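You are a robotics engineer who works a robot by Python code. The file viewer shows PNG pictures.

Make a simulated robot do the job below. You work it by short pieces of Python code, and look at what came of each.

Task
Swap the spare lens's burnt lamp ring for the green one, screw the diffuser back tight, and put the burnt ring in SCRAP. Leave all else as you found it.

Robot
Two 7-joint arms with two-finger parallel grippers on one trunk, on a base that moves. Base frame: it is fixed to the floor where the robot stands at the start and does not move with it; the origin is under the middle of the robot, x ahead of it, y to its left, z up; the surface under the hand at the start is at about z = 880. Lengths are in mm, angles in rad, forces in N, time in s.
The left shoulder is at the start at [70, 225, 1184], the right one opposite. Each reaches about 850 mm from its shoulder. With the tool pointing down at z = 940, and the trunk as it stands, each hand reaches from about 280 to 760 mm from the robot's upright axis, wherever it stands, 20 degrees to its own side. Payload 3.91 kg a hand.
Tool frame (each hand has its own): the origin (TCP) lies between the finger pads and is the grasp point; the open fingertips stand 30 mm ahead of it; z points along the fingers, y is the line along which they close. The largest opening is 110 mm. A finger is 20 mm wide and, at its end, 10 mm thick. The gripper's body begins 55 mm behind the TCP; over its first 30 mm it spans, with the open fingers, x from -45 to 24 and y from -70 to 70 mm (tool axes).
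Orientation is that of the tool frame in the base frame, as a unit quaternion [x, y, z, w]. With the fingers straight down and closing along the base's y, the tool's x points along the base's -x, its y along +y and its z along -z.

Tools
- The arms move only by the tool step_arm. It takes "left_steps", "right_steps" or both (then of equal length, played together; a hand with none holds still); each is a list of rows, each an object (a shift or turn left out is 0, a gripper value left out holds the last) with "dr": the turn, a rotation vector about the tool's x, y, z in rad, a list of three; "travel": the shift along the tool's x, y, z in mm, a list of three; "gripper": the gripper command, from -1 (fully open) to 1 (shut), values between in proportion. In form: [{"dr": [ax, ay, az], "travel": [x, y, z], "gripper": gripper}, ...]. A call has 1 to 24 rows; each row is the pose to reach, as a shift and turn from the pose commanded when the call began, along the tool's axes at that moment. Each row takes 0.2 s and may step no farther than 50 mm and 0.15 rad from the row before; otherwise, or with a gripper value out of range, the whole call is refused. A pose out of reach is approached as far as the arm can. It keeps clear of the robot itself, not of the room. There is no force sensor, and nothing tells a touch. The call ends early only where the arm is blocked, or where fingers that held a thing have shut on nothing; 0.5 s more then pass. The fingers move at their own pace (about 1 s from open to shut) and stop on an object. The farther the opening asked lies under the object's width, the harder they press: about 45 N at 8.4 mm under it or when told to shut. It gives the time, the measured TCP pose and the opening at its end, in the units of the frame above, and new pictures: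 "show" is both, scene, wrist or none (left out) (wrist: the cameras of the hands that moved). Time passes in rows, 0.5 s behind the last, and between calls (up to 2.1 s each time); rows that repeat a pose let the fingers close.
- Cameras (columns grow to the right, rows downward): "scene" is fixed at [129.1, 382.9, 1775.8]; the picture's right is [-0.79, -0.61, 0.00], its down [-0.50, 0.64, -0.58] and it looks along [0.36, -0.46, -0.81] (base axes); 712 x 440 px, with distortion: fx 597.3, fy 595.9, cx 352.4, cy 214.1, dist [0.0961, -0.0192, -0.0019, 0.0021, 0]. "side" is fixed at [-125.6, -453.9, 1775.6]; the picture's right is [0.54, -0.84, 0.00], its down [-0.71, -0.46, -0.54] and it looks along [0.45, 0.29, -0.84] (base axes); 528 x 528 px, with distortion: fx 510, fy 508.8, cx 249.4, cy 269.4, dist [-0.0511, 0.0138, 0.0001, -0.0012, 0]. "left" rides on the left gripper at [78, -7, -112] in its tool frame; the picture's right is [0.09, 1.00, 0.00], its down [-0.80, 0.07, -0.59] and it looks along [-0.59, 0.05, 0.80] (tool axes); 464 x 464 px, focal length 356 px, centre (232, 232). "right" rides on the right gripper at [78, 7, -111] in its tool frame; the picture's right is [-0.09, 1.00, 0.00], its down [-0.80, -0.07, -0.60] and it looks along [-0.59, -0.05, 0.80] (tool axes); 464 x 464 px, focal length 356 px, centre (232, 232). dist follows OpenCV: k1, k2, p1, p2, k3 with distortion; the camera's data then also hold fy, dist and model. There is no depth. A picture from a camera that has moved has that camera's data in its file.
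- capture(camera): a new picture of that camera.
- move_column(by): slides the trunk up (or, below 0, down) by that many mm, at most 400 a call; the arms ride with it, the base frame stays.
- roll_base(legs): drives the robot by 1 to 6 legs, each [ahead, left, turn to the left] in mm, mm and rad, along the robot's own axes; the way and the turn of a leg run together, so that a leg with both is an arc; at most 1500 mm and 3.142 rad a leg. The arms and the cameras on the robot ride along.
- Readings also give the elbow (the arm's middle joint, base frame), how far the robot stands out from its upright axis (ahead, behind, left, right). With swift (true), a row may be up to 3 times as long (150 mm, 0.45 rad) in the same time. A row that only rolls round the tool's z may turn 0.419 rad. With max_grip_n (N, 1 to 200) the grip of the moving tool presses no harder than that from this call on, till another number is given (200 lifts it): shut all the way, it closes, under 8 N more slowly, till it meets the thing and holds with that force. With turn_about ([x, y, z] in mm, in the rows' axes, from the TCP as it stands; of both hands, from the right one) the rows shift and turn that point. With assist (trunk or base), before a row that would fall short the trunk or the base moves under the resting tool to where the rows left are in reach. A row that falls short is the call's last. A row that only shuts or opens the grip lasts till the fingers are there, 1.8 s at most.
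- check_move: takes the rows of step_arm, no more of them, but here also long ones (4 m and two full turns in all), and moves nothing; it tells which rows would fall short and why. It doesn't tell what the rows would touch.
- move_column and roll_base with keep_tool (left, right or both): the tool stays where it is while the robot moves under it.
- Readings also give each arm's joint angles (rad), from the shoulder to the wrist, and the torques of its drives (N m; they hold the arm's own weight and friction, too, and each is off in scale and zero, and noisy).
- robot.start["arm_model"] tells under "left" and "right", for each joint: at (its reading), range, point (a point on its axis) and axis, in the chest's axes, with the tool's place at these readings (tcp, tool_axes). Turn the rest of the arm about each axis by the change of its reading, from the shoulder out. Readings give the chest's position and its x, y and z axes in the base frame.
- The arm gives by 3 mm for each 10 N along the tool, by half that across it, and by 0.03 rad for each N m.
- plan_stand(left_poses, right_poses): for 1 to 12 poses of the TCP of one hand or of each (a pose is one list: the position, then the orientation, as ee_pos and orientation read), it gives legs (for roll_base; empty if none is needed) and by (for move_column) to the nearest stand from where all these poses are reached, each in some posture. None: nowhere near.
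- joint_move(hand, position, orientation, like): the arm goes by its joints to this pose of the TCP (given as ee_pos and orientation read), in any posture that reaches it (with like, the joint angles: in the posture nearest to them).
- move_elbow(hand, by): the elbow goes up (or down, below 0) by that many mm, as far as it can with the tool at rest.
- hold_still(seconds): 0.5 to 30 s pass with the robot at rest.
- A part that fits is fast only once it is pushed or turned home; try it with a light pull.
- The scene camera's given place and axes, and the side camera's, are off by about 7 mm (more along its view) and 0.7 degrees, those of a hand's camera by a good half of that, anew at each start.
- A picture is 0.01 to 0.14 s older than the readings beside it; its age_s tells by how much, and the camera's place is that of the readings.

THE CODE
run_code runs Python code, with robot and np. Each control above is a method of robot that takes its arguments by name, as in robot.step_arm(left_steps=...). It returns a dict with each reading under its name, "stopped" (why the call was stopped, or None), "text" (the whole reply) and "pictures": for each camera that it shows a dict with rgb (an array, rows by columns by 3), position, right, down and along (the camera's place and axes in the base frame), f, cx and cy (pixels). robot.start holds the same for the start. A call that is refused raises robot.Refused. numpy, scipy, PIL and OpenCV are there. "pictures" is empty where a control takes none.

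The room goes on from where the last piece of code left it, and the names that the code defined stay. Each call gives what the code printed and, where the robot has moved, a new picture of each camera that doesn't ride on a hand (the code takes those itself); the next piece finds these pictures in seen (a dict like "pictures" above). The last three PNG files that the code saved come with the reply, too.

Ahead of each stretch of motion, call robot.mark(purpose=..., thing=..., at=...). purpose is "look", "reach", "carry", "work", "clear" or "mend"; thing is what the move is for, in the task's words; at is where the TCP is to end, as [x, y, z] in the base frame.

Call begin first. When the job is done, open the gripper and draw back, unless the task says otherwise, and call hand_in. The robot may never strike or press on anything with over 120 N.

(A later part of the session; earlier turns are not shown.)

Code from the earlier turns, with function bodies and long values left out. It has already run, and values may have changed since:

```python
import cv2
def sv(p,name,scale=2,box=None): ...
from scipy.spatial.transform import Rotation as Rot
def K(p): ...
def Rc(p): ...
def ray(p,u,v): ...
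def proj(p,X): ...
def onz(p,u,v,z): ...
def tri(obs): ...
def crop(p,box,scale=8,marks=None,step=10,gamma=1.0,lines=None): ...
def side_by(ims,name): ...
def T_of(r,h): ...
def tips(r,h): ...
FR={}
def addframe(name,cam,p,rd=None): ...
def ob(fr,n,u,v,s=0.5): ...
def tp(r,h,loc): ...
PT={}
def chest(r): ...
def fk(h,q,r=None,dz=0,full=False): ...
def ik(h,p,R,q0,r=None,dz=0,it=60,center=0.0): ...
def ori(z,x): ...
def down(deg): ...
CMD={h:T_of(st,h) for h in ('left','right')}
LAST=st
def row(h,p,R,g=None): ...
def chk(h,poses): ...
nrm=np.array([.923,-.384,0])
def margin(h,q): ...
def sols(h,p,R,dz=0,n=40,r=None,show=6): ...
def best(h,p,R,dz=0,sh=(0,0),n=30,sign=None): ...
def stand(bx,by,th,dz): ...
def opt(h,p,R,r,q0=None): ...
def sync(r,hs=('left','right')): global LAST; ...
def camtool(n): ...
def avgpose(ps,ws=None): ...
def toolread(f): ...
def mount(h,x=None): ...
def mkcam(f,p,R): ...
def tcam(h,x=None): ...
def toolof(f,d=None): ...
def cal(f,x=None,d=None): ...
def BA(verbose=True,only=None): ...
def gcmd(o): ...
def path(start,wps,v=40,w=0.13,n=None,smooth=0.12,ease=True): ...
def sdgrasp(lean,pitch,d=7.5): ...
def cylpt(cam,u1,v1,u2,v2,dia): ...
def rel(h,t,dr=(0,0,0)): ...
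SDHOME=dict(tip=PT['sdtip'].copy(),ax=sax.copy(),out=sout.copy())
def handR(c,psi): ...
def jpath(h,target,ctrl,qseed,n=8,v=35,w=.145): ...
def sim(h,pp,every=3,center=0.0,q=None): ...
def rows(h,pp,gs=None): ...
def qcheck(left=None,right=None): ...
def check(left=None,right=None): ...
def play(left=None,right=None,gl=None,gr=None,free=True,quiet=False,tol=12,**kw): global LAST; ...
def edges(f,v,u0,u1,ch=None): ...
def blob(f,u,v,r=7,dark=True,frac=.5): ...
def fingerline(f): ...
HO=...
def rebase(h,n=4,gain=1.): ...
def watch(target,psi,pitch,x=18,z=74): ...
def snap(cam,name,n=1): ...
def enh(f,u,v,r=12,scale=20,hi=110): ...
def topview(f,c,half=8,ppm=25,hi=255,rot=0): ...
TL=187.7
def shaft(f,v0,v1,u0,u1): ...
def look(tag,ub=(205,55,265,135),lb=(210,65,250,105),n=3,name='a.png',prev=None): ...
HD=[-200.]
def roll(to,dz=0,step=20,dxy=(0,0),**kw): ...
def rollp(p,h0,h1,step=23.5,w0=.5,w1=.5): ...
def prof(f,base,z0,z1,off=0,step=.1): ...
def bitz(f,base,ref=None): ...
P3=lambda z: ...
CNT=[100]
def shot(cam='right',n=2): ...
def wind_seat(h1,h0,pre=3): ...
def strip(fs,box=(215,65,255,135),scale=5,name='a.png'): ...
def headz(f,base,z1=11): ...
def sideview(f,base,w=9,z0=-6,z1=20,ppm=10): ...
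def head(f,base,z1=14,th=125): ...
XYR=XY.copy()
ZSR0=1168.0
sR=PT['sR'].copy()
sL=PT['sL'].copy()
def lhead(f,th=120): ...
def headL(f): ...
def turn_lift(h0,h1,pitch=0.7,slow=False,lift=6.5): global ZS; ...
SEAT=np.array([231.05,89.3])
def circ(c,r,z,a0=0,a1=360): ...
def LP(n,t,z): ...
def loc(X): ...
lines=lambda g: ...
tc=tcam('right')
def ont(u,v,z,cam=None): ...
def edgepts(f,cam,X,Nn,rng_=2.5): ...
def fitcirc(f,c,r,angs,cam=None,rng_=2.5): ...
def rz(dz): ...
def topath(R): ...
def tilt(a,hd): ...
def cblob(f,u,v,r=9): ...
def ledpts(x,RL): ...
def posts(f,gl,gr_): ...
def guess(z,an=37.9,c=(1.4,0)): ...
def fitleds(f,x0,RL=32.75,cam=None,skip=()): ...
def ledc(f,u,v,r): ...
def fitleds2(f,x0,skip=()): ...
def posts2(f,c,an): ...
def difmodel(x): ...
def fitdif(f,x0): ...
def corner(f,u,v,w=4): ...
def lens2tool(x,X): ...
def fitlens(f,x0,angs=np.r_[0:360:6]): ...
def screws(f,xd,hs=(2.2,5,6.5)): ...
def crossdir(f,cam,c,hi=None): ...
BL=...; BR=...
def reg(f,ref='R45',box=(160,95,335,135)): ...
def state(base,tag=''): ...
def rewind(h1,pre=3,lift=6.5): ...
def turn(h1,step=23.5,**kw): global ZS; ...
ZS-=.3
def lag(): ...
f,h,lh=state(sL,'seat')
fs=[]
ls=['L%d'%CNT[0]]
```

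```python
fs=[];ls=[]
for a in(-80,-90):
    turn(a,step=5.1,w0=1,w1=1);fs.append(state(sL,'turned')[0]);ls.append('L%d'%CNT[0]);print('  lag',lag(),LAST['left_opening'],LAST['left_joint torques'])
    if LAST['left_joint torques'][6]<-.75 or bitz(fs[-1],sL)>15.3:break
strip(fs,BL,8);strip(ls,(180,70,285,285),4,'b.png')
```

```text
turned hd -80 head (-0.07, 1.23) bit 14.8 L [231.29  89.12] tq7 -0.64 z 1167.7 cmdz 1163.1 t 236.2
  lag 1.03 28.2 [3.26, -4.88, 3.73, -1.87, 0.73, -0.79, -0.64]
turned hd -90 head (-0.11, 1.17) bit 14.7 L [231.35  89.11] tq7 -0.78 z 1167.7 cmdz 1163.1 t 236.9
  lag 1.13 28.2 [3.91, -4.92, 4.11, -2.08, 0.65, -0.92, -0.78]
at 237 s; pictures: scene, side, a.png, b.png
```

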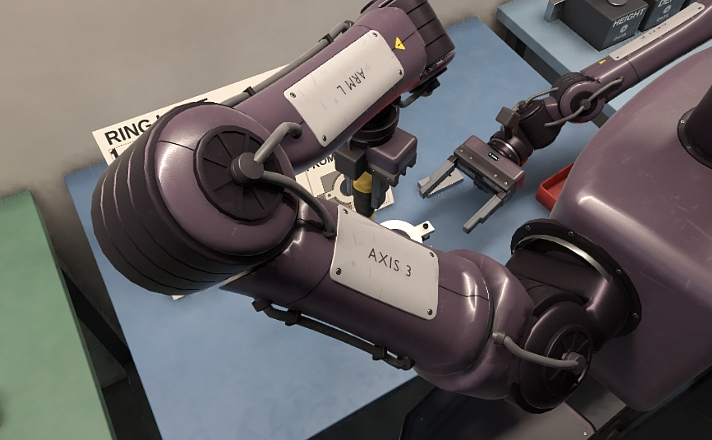

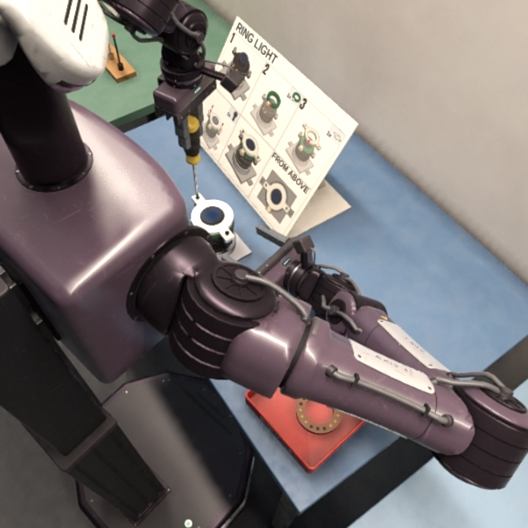

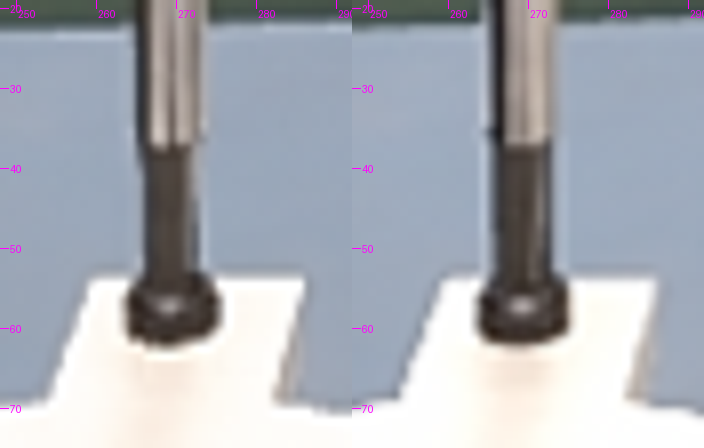

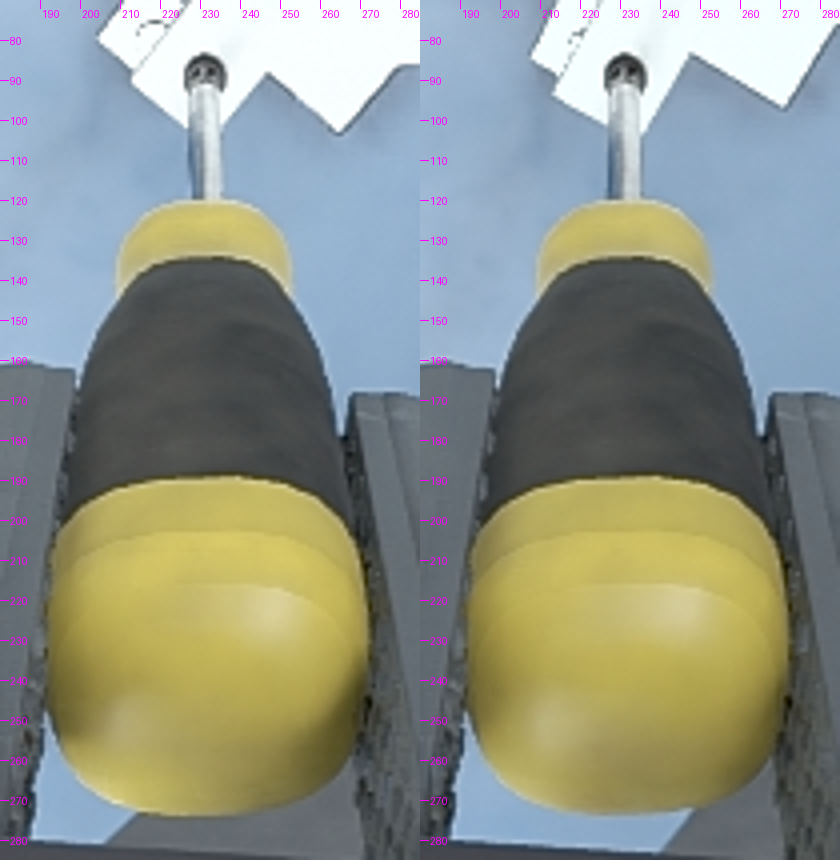

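```python
def reg2(f,ref,boxes):
    a=np.asarray(FR[ref]['rgb'],np.float32).mean(2);b=np.asarray(FR[f]['rgb'],np.float32)
    M=np.eye(2,3,dtype=np.float32);mask=np.zeros(a.shape,np.uint8)
    for u0,v0,u1,v1 in boxes:mask[v0:v1,u0:u1]=1
    _,M=cv2.findTransformECC(a,b.mean(2),M,cv2.MOTION_TRANSLATION,(3,80,1e-6),mask,3)
    g=dict(FR[f]);g['rgb']=np.clip(cv2.warpAffine(b,M,(464,464),flags=cv2.INTER_CUBIC|cv2.WARP_INVERSE_MAP),0,255);g['tool']=toolof(ref);g.pop('d',None);FR[f+'r']=g;return f+'r'
def spec(f,base,z0,z1):
    xs,zs,a=sideview(f,base,2.2,z0,z1,20);m=a.mean(2);m=np.clip(m-(m.max()*.5+np.median(m)*.5),0,None);return round(float((m.sum(1)@zs)/m.sum()),2)
ang=dict(R16=0,R17=0,R18=90,R19=330,R20=330,R101=600,R102=600,R103=870,R104=870,R105=1140,R106=1140,R107=1410,R108=1410,R109=1680,R110=1680,R111=1950)
for f,a in ang.items():
    g=reg2(f,'R15',[(195,122,265,170),(250,90,330,135),(168,65,218,120)]);h=head(g,sR);print(f,a,round(a*.7/360,2),h,spec(g,sR,h[1]-1.5,h[1]+.6))
rs=[k for k in FR if k[0]=='R' and k[1:].isdigit() and 112<=int(k[1:])<=136]
for f in ['R21']+rs:
    g=reg2(f,'R15',[(288,20,335,100),(200,30,268,80)]);h=head(g,sL,8,95);print(f,h,spec(g,sL,h[1]-1.3,h[1]+1.6))
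```

```text
R16 0 0.0 (-0.09, -0.12) -0.32
R17 0 0.0 (-0.06, -0.06) -0.3
R18 90 0.17 (-0.07, 0.05) -0.14
R19 330 0.64 (0.0, 0.54) 0.34
R20 330 0.64 (0.0, 0.51) 0.43
R101 600 1.17 (-0.03, 0.97) 0.97
R102 600 1.17 (0.0, 1.02) 0.96
R103 870 1.69 (0.03, 1.45) 1.59
R104 870 1.69 (0.03, 1.42) 1.54
R105 1140 2.22 (0.04, 2.06) 2.2
R106 1140 2.22 (0.04, 1.97) 2.06
R107 1410 2.74 (-0.0, 2.61) 2.8
R108 1410 2.74 (0.04, 2.66) 2.79
R109 1680 3.27 (0.02, 2.83) 2.94
R110 1680 3.27 (-0.36, 2.77) 2.86
R111 1950 3.79 (0.38, 2.58) 2.7
R21 (-0.23, 0.04) 0.51
R112 (-0.28, 0.33) 0.3
R114 (-0.32, 0.56) 0.89
R116 (-0.22, 0.72) 0.87
R118 (-0.28, 0.8) 1.63
R120 (-0.35, 1.03) 1.48
R122 (-0.32, 1.4) 2.18
R124 (-0.32, 1.36) 2.19
R126 (-0.32, 2.03) 2.88
R128 (-0.33, 2.24) 2.66
R130 (-0.35, 2.65) 3.42
R132 (-0.34, 2.85) 3.28
R134 (-0.39, 2.91) 3.5
Traceback (most recent call last):
  File "code87", line 15, in <module>
    g=reg2(f,'R15',[(288,20,335,100),(200,30,268,80)]);h=head(g,sL,8,95);print(f,h,spec(g,sL,h[1]-1.3,h[1]+1.6))
  File "code87", line 6, in reg2
    _,M=cv2.findTransformECC(a,b.mean(2),M,cv2.MOTION_TRANSLATION,(3,80,1e-6),mask,3)
        ~~~~~~~~~~~~~~~~~~~~^^^^^^^^^^^^^^^^^^^^^^^^^^^^^^^^^^^^^^^^^^^^^^^^^^^^^^^^^
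cv2.error: OpenCV(4.12.0) /io/opencv/modules/video/src/ecc.cpp:589: error: (-7:Iterations do not converge) The algorithm stopped before its convergence. The correlation is going to be minimized. Images may be uncorrelated or non-overlapped in function 'findTransformECC'
at 237 s; pictures: none, as the robot has not moved
```

```python
pre_=[(P3(ZS+1),down(-88.5)),(P3(ZS+7),down(-88))]
XY=XYR+[0,-.2];ZS=ZSR0+3.0
p0=pre_[-1][0];p1=P3(ZS+9)
n=11;wt=np.ones(n);wt[[0,-1]]=.3;wt[[1,-2]]=.85;t=np.cumsum(wt)/wt.sum();s=(1-np.cos(np.pi*t))/2
pp=pre_+[(p0+(p1-p0)*b+[0,0,14*np.sin(np.pi*a)],down(-88+(130+88)*a)) for a,b in zip(t,s)]+[(P3(ZS+7.5),down(130))]
robot.mark(purpose='reach',thing='diffuser screw',at=P3(ZS).tolist())
print(max((a[1].inv()*b[1]).magnitude() for a,b in zip(pp,pp[1:])))
n=12;wt=np.ones(n);wt[[0,-1]]=.3;wt[[1,-2]]=.85;t=np.cumsum(wt)/wt.sum();s=(1-np.cos(np.pi*t))/2
pp=pre_+[(p0+(p1-p0)*b+[0,0,14*np.sin(np.pi*a)],down(-88+(130+88)*a)) for a,b in zip(t,s)]+[(P3(ZS+7.5),down(130))]
if check(left=pp):
    play(left=pp,swift=True);HD[0]=130
    look('46',ub=BR);print(lhead('L46'))
```

```text
0.40912019025243446
check: every row is in reach
left t 240.2 at [ 356.2  -99.6 1179.1] err [-0.86 -1.06  0.6 ] [ 0.05  0.1  -0.41] open 28.2 q [ 2.31  0.37 -1.72  2.17 -1.26  0.63  2.71] tq [ 9.01  0.36  6.63 -4.05 -0.28 -0.06 -0.1 ]
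[232.64  86.  ]
at 240 s; pictures: scene, side, a.png
```

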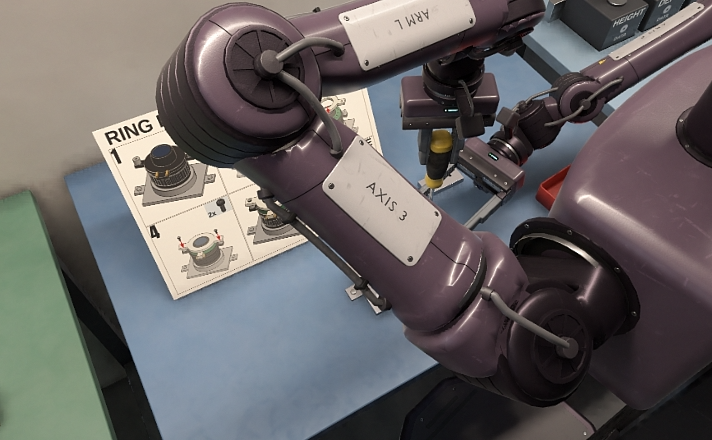

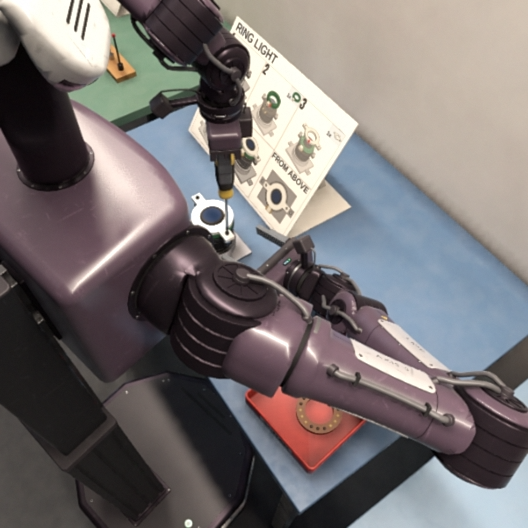

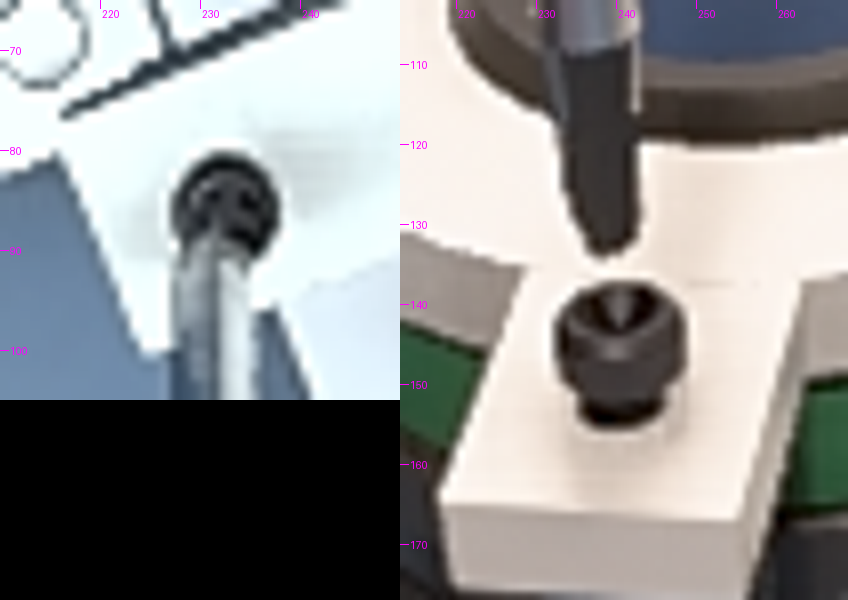

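```python
XY=XY+[.4,.7]
robot.mark(purpose='work',thing='diffuser screw',at=P3(ZSR0).tolist())
play(left=[(P3(ZS+z),down(130)) for z in(4.5,1.5,-2.3)],free=False,quiet=True)
fs=[];f,h,lh=state(sR,'seat');fs.append(f)
SEAT=np.array([231.3,89.1])
if np.linalg.norm(lh-SEAT)<.8:
    turn(-140);fs.append(state(sR,'turned')[0])
strip(['R46']+fs,BR,7)
```

```text
seat hd 130 head (0.22, 4.35) bit 18.8 L [231.33  88.62] tq7 0.01 z 1173.1 cmdz 1168.7 t 241.3
turned hd -140 head (0.24, 3.73) bit 17.2 L [231.2   88.94] tq7 -0.05 z 1172.2 cmdz 1168.7 t 244.4
at 244 s; pictures: scene, side, a.png
```

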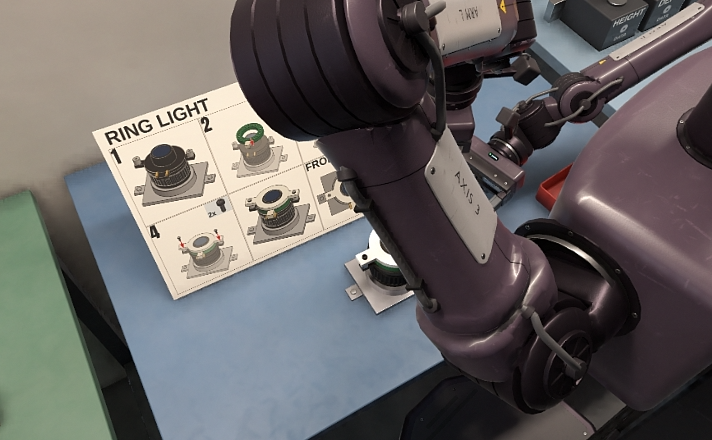

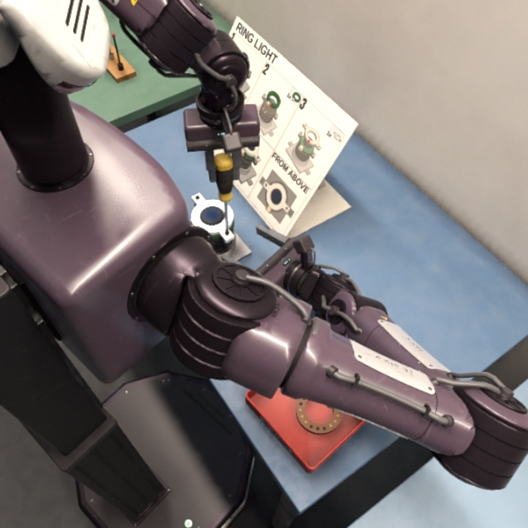

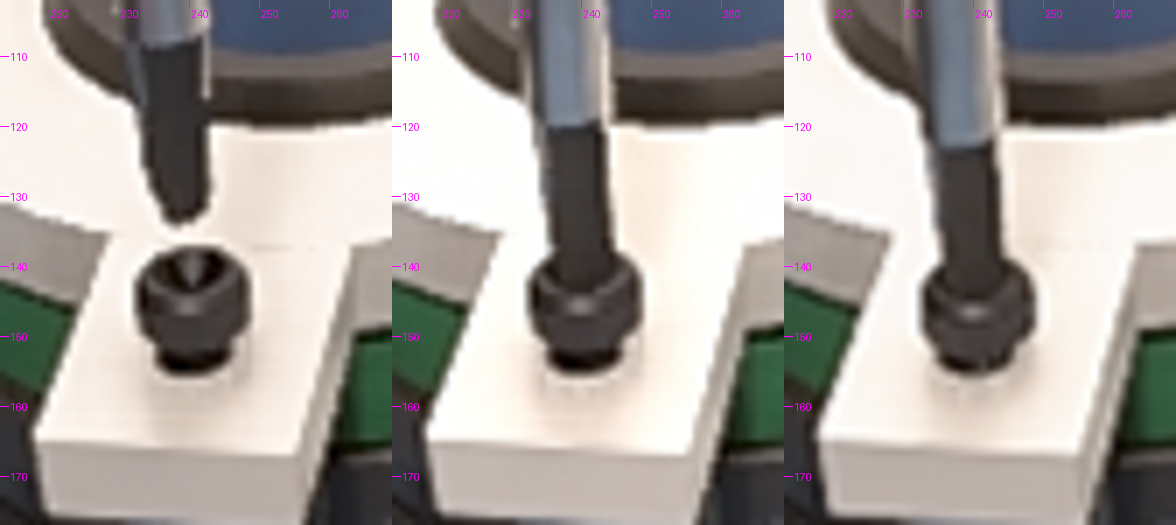

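```python
fs=[];okk=True
for i in range(4):
    rewind(130,pre=3 if i<3 else 4);f,h,lh=state(sR,'seat')
    if np.linalg.norm(lh-SEAT)>.8:fs.append(f);okk=False;break
    turn(-140);fs.append(state(sR,'turned')[0])
    if LAST['left_joint torques'][6]<-.25:okk=False;break
strip(fs,BR,6)
```

```text
seat hd 130 head (0.26, 3.71) bit 17.2 L [231.28  89.  ] tq7 -0.12 z 1172.2 cmdz 1167.5 t 248.1
turned hd -140 head (0.09, 3.16) bit 16.6 L [231.3   88.81] tq7 -0.03 z 1170.0 cmdz 1167.5 t 251.1
seat hd 130 head (0.23, 3.07) bit 16.4 L [231.15  89.07] tq7 -0.02 z 1170.5 cmdz 1166.9 t 254.8
turned hd -140 head (0.25, 2.46) bit 15.9 L [231.12  88.9 ] tq7 -0.08 z 1169.2 cmdz 1166.9 t 257.8
seat hd 130 head (0.33, 2.43) bit 15.9 L [231.09  88.89] tq7 -0.02 z 1169.2 cmdz 1166.4 t 261.6
turned hd -140 head (0.17, 1.95) bit 15.5 L [230.98  88.9 ] tq7 -0.03 z 1169.1 cmdz 1166.4 t 264.5
seat hd 130 head (0.37, 2.03) bit 15.3 L [231.46  88.83] tq7 -0.07 z 1169.6 cmdz 1164.9 t 268.3
turned hd -140 head (0.26, 1.37) bit 14.7 L [231.28  88.91] tq7 -0.02 z 1169.0 cmdz 1164.9 t 271.2
at 271 s; pictures: scene, side, a.png
```

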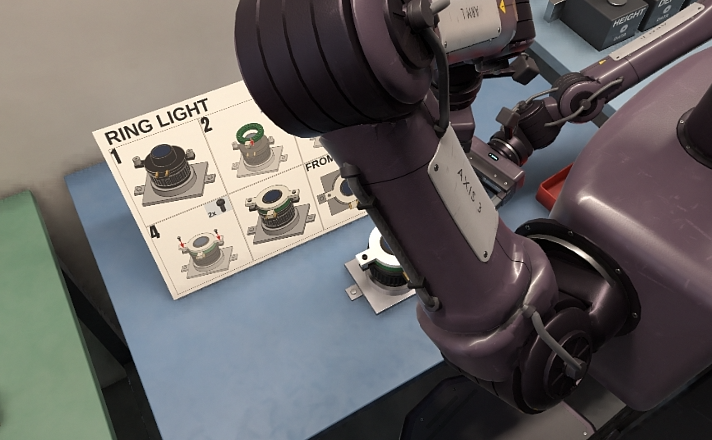

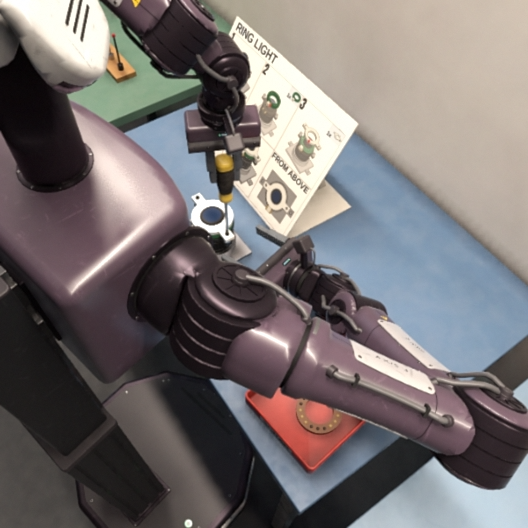

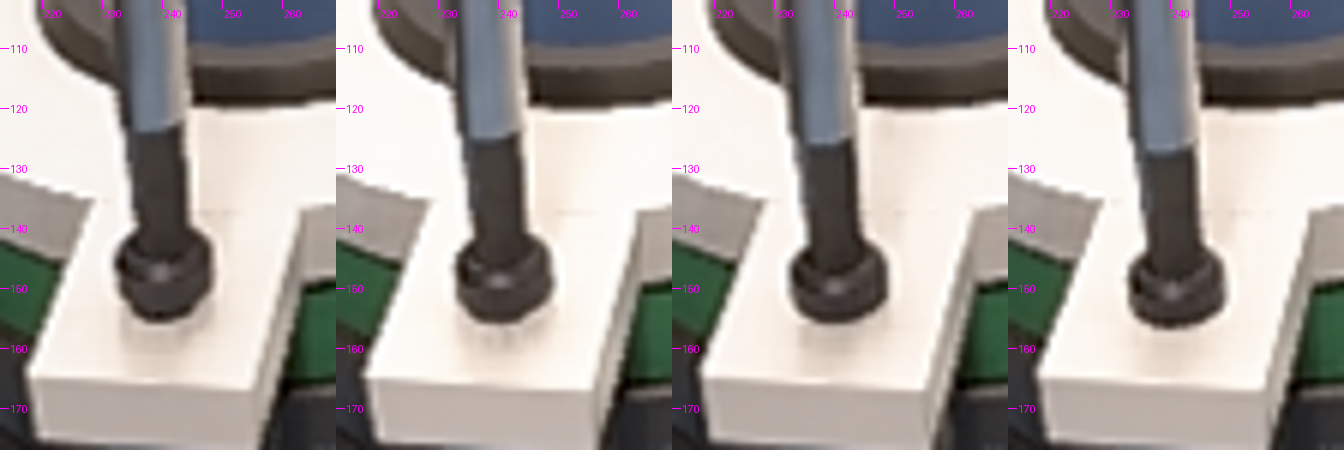

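```python
rewind(40,pre=5.3);f,h,lh=state(sR,'seat');fs=[f]
if np.linalg.norm(lh-SEAT)<.9:
    turn(-50,step=20);fs.append(state(sR,'turned')[0]);print('  lag',lag())
    while HD[0]>-175:
        tq=-LAST['left_joint torques'][6]
        if tq>.7 or bitz(fs[-1],sR)>15.3:break
        d=float(np.clip((.78-tq)/.0125,8,35));turn(HD[0]-d,step=9,w0=1,w1=1);fs.append(state(sR,'turned')[0]);print('  lag',lag(),LAST['left_opening'])
strip(fs[-4:],BR,6)
```

```text
seat hd 40 head (0.29, 1.51) bit 14.6 L [231.31  88.56] tq7 0.02 z 1169.0 cmdz 1163.1 t 274.3
turned hd -50 head (0.26, 1.28) bit 14.7 L [231.35  88.68] tq7 -0.06 z 1168.7 cmdz 1163.1 t 275.9
  lag -0.05
turned hd -85.0 head (0.26, 1.29) bit 14.6 L [231.18  88.87] tq7 -0.3 z 1168.7 cmdz 1163.1 t 277.1
  lag 0.51 28.2
turned hd -120.0 head (0.3, 1.26) bit 14.4 L [231.19  88.87] tq7 -0.69 z 1169.3 cmdz 1163.1 t 278.3
  lag 0.83 28.2
turned hd -128.0 head (0.23, 1.24) bit 14.4 L [231.18  88.87] tq7 -0.7 z 1169.3 cmdz 1163.1 t 278.8
  lag 0.98 28.2
turned hd -136.0 head (0.23, 1.25) bit 14.4 L [231.17  88.93] tq7 -0.87 z 1168.2 cmdz 1163.1 t 279.4
  lag 1.18 28.2
at 279 s; pictures: scene, side, a.png
```

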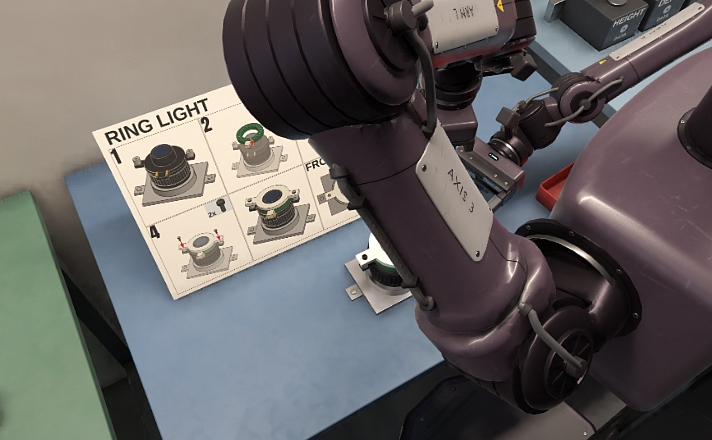

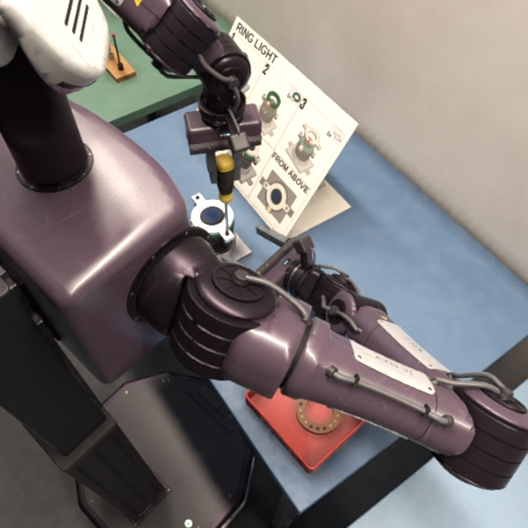

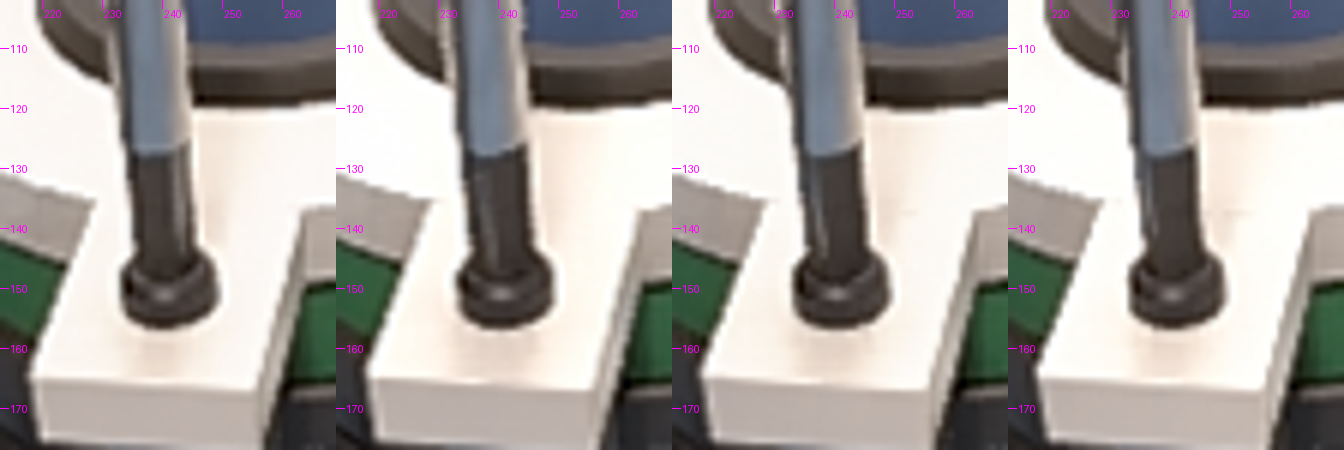

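```python
LT=np.array([425,-193,1177.]);RL_=down(-1)
pre_=[(P3(ZS+1),down(-134.5)),(P3(ZS+8),down(-134)),(P3(ZS+16),down(-130))]
ppL=pre_+path(pre_[-1],[(P3(ZS+24)+[8,-5,0],down(-85)),(LT+[-8,14,8],down(-22)),(LT,RL_)],w=.145,smooth=.08)
cpt=LT+[0,0,-(TL-147+3.5)]
SD_R=dict(c=np.array([0,0,19.]),a=np.array([-np.cos(np.radians(15)),0,np.sin(np.radians(15))]))
HR=handR(cpt,85);print(HR[0],HO['rtool'][0],HO['ltool'][0])
preR=(HR[0]+HR[1].apply([0,0,-42]),HR[1])
p0,R0_=CMD['right']
ppR=path(CMD['right'],[(p0+[0,-55,15],R0_),([392,-272,1075],HR[1]),(preR[0]+[0,-12,0],HR[1]),preR],n=len(ppL))
def gap(a,b,o):
    pts=[b[0]+b[1].apply([x,s*y,z]) for s in(-1,1) for y in(o/2,o/2+15) for z in np.r_[-55:31:5] for x in(-10,10)]
    return min(np.linalg.norm((p-a[0])[:2]) for p in pts)
print(len(ppL),[round(min(gap(a,b,84),gap(a,b,60))) for a,b in zip(ppL,ppR)])
if check(left=ppL,right=ppR) and min(gap(a,b,60) for a,b in zip(ppL,ppR))>30:
    robot.mark(purpose='carry',thing='screwdriver',at=LT.tolist())
    play(left=ppL,right=ppR,gr=[None]*8+[60],max_grip_n=200)
    snap('left','L47',3);snap('right','R47',3)
    crop(FR['L47'],(0,0,464,300),2.5,step=50).save('a.png');crop(FR['R47'],(0,0,464,300),2.5,step=50).save('b.png')
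```

```text
[ 423.4  -211.28 1137.72] [ 423.32 -209.86 1138.75] [ 424.73 -194.6  1175.58]
20 [50, 57, 67, 77, 86, 94, 100, 105, 109, 109, 107, 102, 96, 88, 79, 69, 61, 53, 45, 41]
check: every row is in reach
left t 283.9 at [ 426.  -193.4 1177.4] err [ 1.  -0.4  0.4] [ 0.12  0.23 -0.26] open 28.2 q [ 2.31  0.04 -1.89  1.7  -1.18  0.7   0.25] tq [10.12  3.73  6.22 -4.41 -0.34  0.01  0.02]
right t 283.9 at [ 418.8 -252.2 1147.7] err [-1.06 -0.5  -0.89] [0.22 0.09 0.07] open 60.4 q [ 1.53  1.36 -1.75  2.07 -0.36  0.85 -2.07] tq [9.93 0.14 8.44 0.89 1.55 0.39 0.03]
at 284 s; pictures: scene, side, a.png, b.png
```

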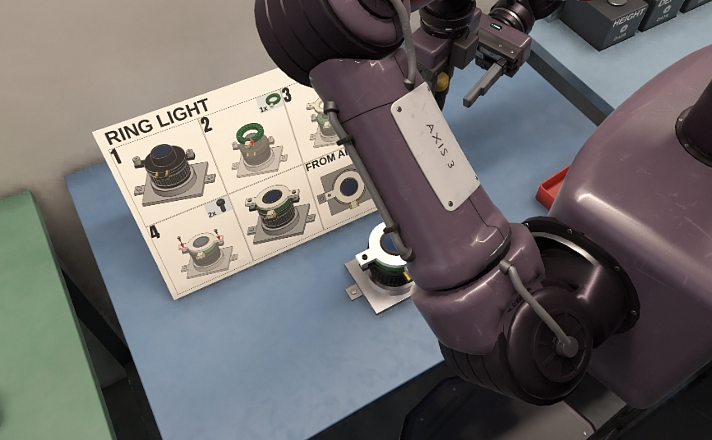

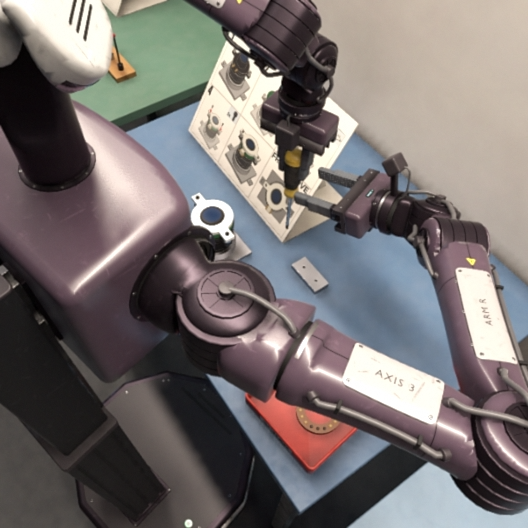

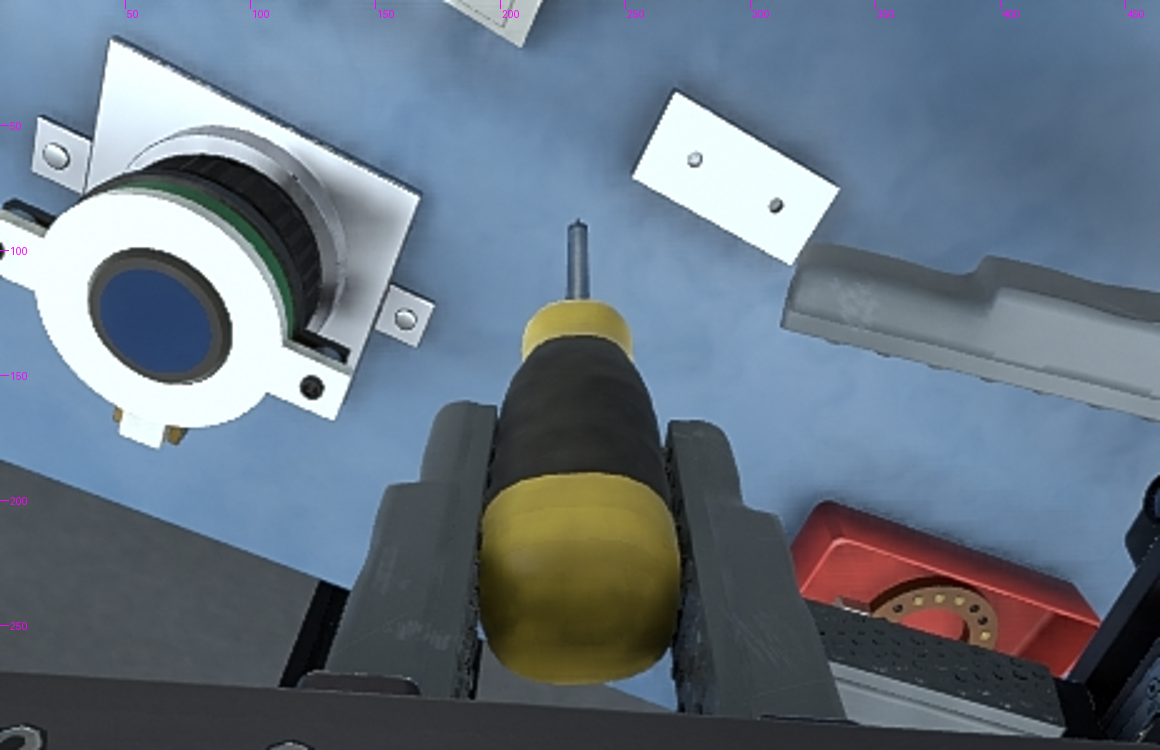

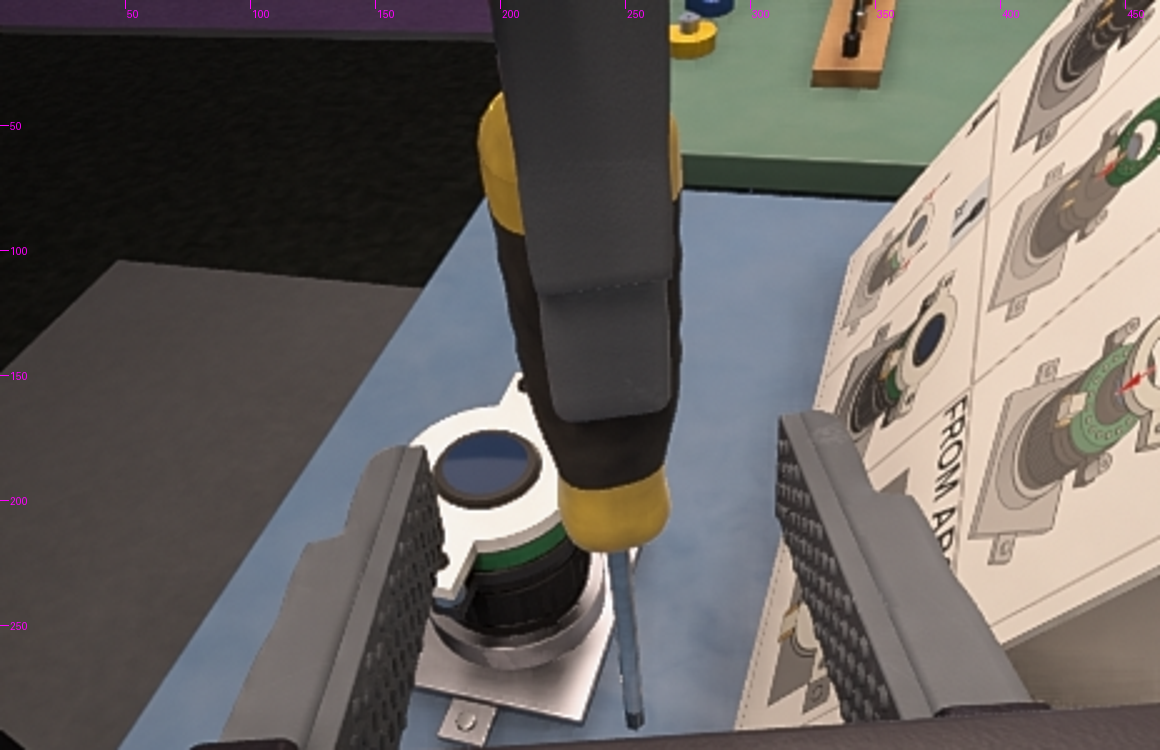

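```python
pl,Rl=toolof('L47');pr,Rr_=toolof('R47');c=Rr_.inv().apply(pl+Rl.apply([0,0,44.2])-pr);print(c,cylpt(tc,191.5,62,273,57,33),cylpt(tc,223,203,268,200,26))
tg=rel('right',[c[0],(c[1]+.5)/2,c[2]-18.5])
pp=path(CMD['right'],[tg],v=15)
if check(right=pp):
    robot.mark(purpose='reach',thing='screwdriver',at=tg[0].tolist())
    play(right=pp+[tg],gr=[48]*len(pp)+[0]);snap('right','R48',2);snap('left','L48',2)
    side_by([crop(FR[n],(150,70,400,290),3) for n in('L48','L13')],'a.png')
```

```text
[ 0.69  1.8  60.97] [50.05  0.31 49.75] [-28.92   0.64  67.49]
check: every row is in reach
right t 286.0 at [ 423.5 -209.8 1138. ] err [-1.1   0.95 -0.26] [-0.01  0.    0.2 ] open 32.1 q [ 1.48  1.27 -1.74  2.1  -0.31  0.74 -2.04] tq [11.12  1.72  7.83 -0.04  1.55 -0.11  0.02]
at 286 s; pictures: scene, side, a.png
```

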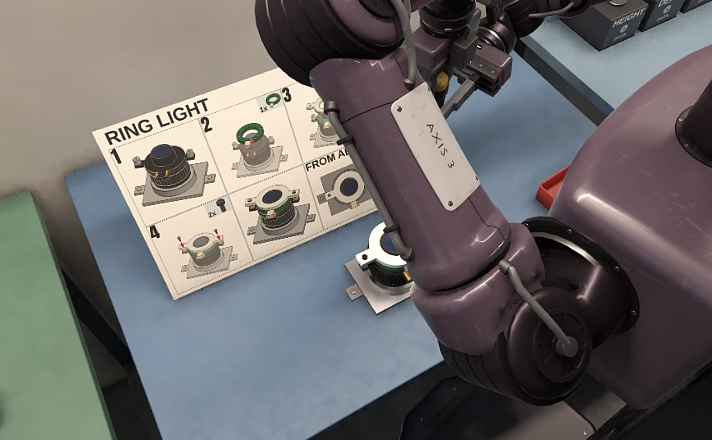

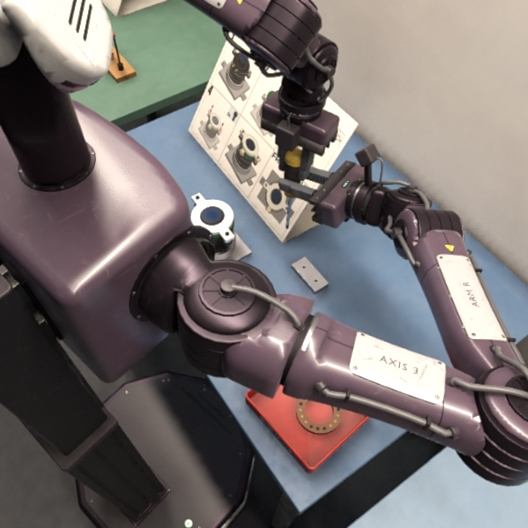

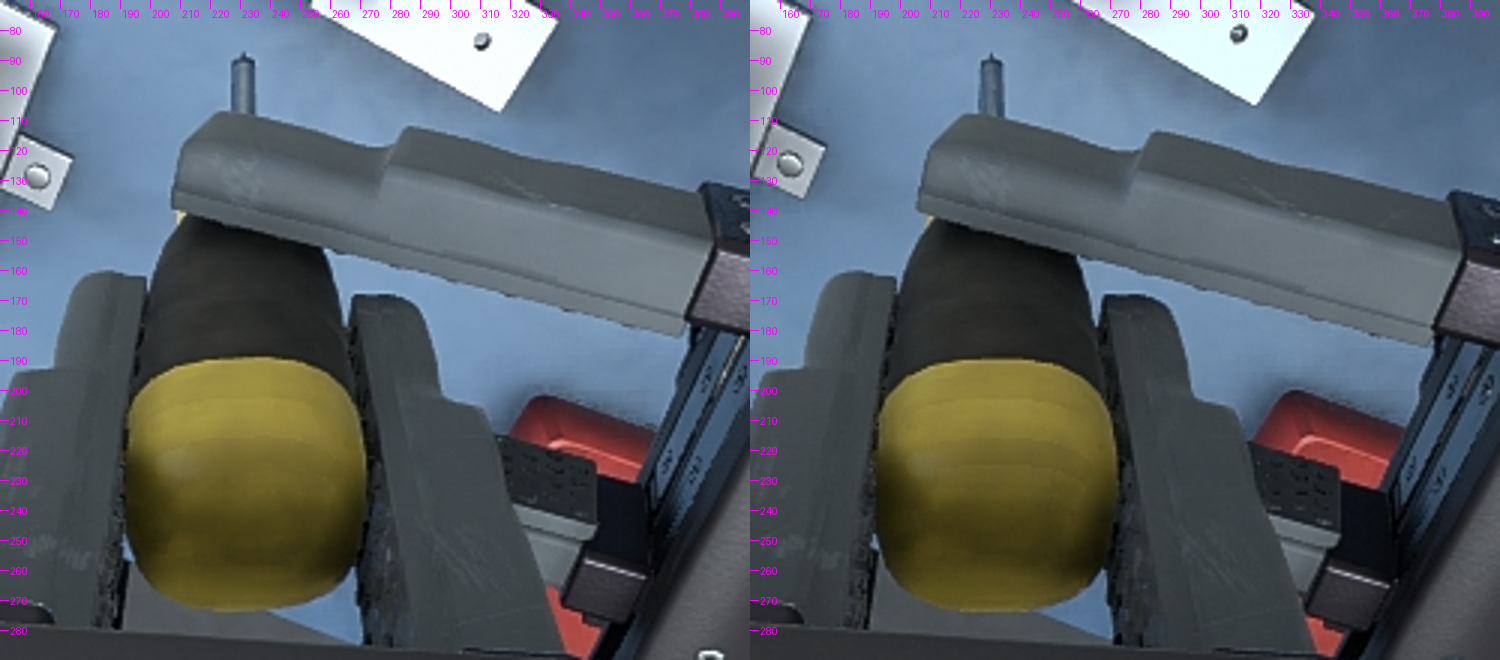

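```python
p0,R0_=CMD['left']
ppL=[CMD['left']]+path(CMD['left'],[(p0+[0,0,82],R0_),([445,-60,1280],down(10))],v=30,smooth=.06)
if check(left=ppL):
    robot.mark(purpose='clear',thing='screwdriver',at=[445,-60,1280])
    play(left=ppL,gl=[44]*4+[110])
snap('right','R49',2);side_by([crop(FR[n],(120,0,360,320),2.5,step=50) for n in('R49','R9')],'a.png')
sax=SDHOME['ax'];sout=SDHOME['out'];gp=np.array([695.5,-378.3,896.8])
for lean in(3,5):
    pg,Rg,zl=sdgrasp(lean,15,11.6);m,q=opt('right',pg,Rg,LAST);pts=fk('right',q,LAST,0,True)[2]
    print(lean,pg,'%.2f'%m,q,pts[4].round(),min(np.linalg.norm(pts[3]+(pts[4]-pts[3])*t-PT['cTR']) for t in np.linspace(0,1,20)).round(),'wall',max((pg+Rg.apply([x,y,-55]))@nrm for x in(-45,24) for y in(-70,70)))
mid=(np.array([630,-405,1000.]),Rot.from_euler('z',.12)*Rg)
q0=np.array(LAST['right_joint angles']);m,q1=opt('right',*mid,LAST,[1.73,.52,-2.09,1.11,-1.06,.44,.8]);wps=[]
for t in np.linspace(0,1,9)[1:]:
    RR=fk('right',q0+(q1-q0)*t,LAST)[1];wps.append((CMD['right'][0]*(1-t)**2+2*t*(1-t)*np.array([465,-435,1130])+t*t*mid[0],Rot.from_matrix(RR)))
wps[-1]=mid;wps+=[(pg+[-8,-4,40],Rg),(pg+[0,0,14],Rg)]
ppR=path(CMD['right'],wps,v=26,w=.147,smooth=.03);print(len(ppR))
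for p,R in ppR[::3]+ppR[-1:]:
    t_=p+R.apply(SD_R['c']+147*SD_R['a']);cm=p+R.apply([95,7,-120]);print(p.round(),'tip',t_.round(),'n',(t_@nrm).round(),'t',(t_@[.384,.923,0]).round(),'cam n',(cm@nrm).round(),'t',(cm@[.384,.923,0]).round())
check(right=ppR+[(pg,Rg)]);sim('right',ppR+[(pg,Rg)],6);
```

```text
check: every row is in reach
left t 288.9 at [ 445.1  -60.3 1281. ] err [ 0.1 -0.3  1. ] [-0.33 -0.14 -0.36] open 109.9 q [ 2.67  0.38 -2.05  1.87 -1.26  0.94  0.16] tq [ 8.57 -0.21  5.19 -4.63 -0.26  0.02 -0.07]
3 [ 693.57 -381.37  914.84] -0.07 [ 1.4   0.02 -2.63  0.23 -0.6   1.01  1.03] [ 626. -373. 1144.] 140.0 wall 856.8807187601482
5 [ 692.98 -381.19  914.8 ] 0.08 [ 1.41  0.03 -2.49  0.24 -0.75  0.89  0.87] [ 628. -370. 1150.] 138.0 wall 854.4541326501928
28
[ 426. -219. 1138.] tip [ 419. -202.  986.] n 465.0 t -26.0 cam n 516.0 t -120.0
[ 439. -268. 1133.] tip [ 377. -258.  993.] n 447.0 t -93.0 cam n 576.0 t -142.0
[ 456. -313. 1125.] tip [ 349. -296. 1016.] n 436.0 t -139.0 cam n 634.0 t -166.0
[ 477. -349. 1112.] tip [ 346. -311. 1043.] n 439.0 t -154.0 cam n 684.0 t -194.0
[ 503. -376. 1095.] tip [ 372. -305. 1062.] n 460.0 t -138.0 cam n 721.0 t -225.0
[ 533. -396. 1073.] tip [ 427. -286. 1062.] n 504.0 t -100.0 cam n 744.0 t -252.0
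[ 568. -406. 1048.] tip [ 508. -265. 1040.] n 570.0 t -50.0 cam n 753.0 t -267.0
[ 608. -407. 1017.] tip [ 604. -255.  998.] n 656.0 t -3.0 cam n 751.0 t -261.0
[ 660. -394.  975.] tip [ 699. -249.  946.] n 741.0 t 39.0 cam n 763.0 t -227.0
[ 693. -381.  929.] tip [ 739. -238.  900.] n 774.0 t 64.0 cam n 782.0 t -203.0
[ 693. -381.  929.] tip [ 739. -238.  900.] n 774.0 t 64.0 cam n 782.0 t -203.0
check: every row is in reach
   0 [ 426. -219. 1138.] [ 1.49  1.27 -1.73  2.07 -0.33  0.75 -1.99] elb [ 125. -594. 1287.] 0.0 0.00
   6 [ 456. -313. 1125.] [ 1.61  1.28 -1.7   1.88 -0.76  0.81 -1.4 ] elb [ 122. -595. 1301.] 0.0 0.00
   12 [ 503. -376. 1095.] [ 1.68  1.1  -1.71  1.59 -1.1   0.69 -0.82] elb [ 173. -581. 1313.] 0.0 0.00
   18 [ 568. -406. 1048.] [ 1.65  0.82 -1.73  1.27 -1.24  0.45 -0.13] elb [ 247. -540. 1313.] 0.0 0.00
   24 [ 660. -394.  975.] [ 1.52  0.31 -1.81  0.59 -1.23  0.33  0.41] elb [ 341. -421. 1280.] 0.0 0.00
   28 [ 693. -381.  915.] [ 1.39  0.01 -2.49  0.2  -0.76  0.91  0.85] elb [ 356. -341. 1229.] 0.0 0.00
at 289 s; pictures: scene, side, a.png
```

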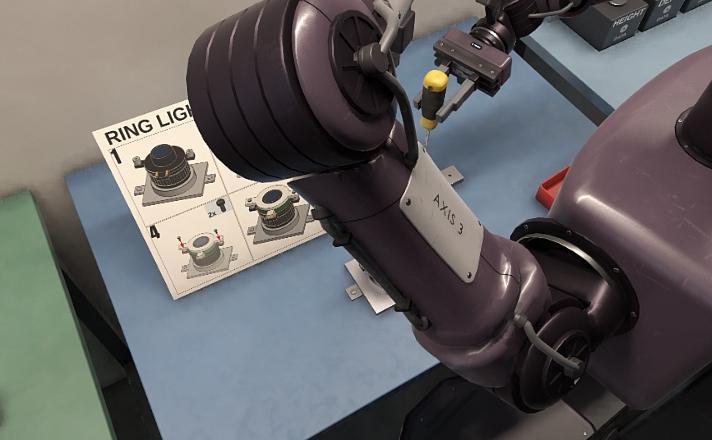

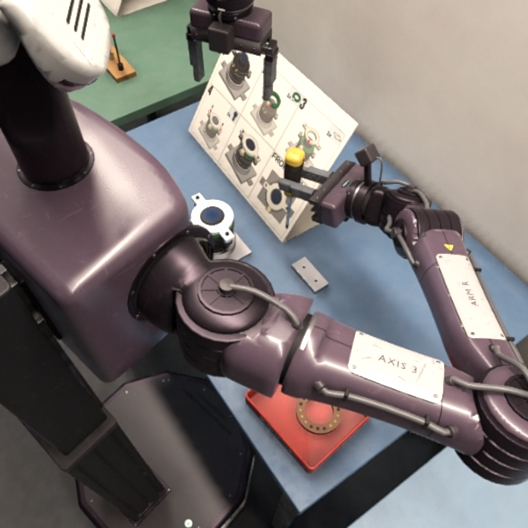

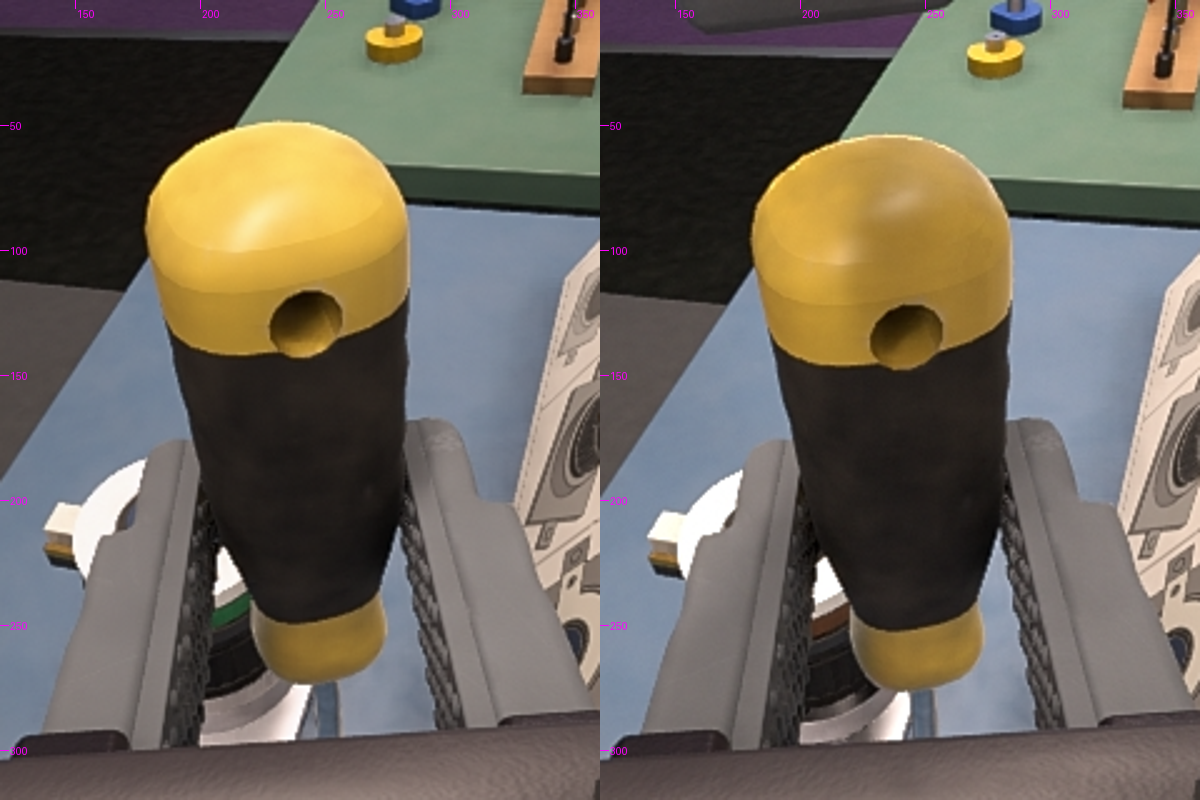

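```python
gp=np.array([700.6,-379.5,896.9])-12*sout
pg,Rg,zl=sdgrasp(6.5,15,11.6);print(pg,opt('right',pg,Rg,LAST),'wall',max((pg+Rg.apply([x,y,-55]))@nrm for x in(-45,24) for y in(-70,70)))
mid=(np.array([625,-420,1000.]),Rot.from_euler('z',.12)*Rg)
m,q1=opt('right',*mid,LAST,[1.73,.52,-2.09,1.11,-1.06,.44,.8]);wps=[]
for t in np.linspace(0,1,9)[1:]:
    RR=fk('right',q0+(q1-q0)*t,LAST)[1];wps.append((CMD['right'][0]*(1-t)**2+2*t*(1-t)*np.array([465,-445,1130])+t*t*mid[0],Rot.from_matrix(RR)))
wps[-1]=mid;wps+=[(pg+[-8,-4,40],Rg),(pg+[0,0,16],Rg)]
ppR=path(CMD['right'],wps,v=24,w=.145,smooth=.03)+[(pg+[0,0,10],Rg)]
if check(right=ppR+[(pg,Rg)]):
    robot.mark(purpose='carry',thing='screwdriver',at=pg.tolist())
    play(right=ppR);snap('right','R50',2);crop(FR['R50'],(0,0,464,320),2.2,step=50).save('a.png')
```

```text
[ 686.18 -378.69  914.85] (np.float64(0.3255847482598231), array([ 1.44,  0.1 , -2.24,  0.36, -0.91,  0.66,  0.69])) wall 845.8053234236739
check: every row is in reach
right t 292.9 at [ 519.3 -400.  1082.6] err [ 1.36 -1.11 -0.52] [ 0.1  -0.19  0.31] open 32.1 q [ 1.68  1.08 -1.7   1.54 -1.15  0.61 -0.65] tq [15.41 -0.84  9.34 -0.47  0.78  0.56  0.  ]
right t 296.5 at [ 690.  -377.5  924.8] err [ 3.82  1.19 -0.05] [-0.08 -0.05  0.15] open 32.1 q [ 1.43  0.09 -2.06  0.28 -1.06  0.55  0.51] tq [23.71  0.53  2.29 -3.38  0.28  0.05 -0.06]
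at 297 s; pictures: scene, side, a.png
```

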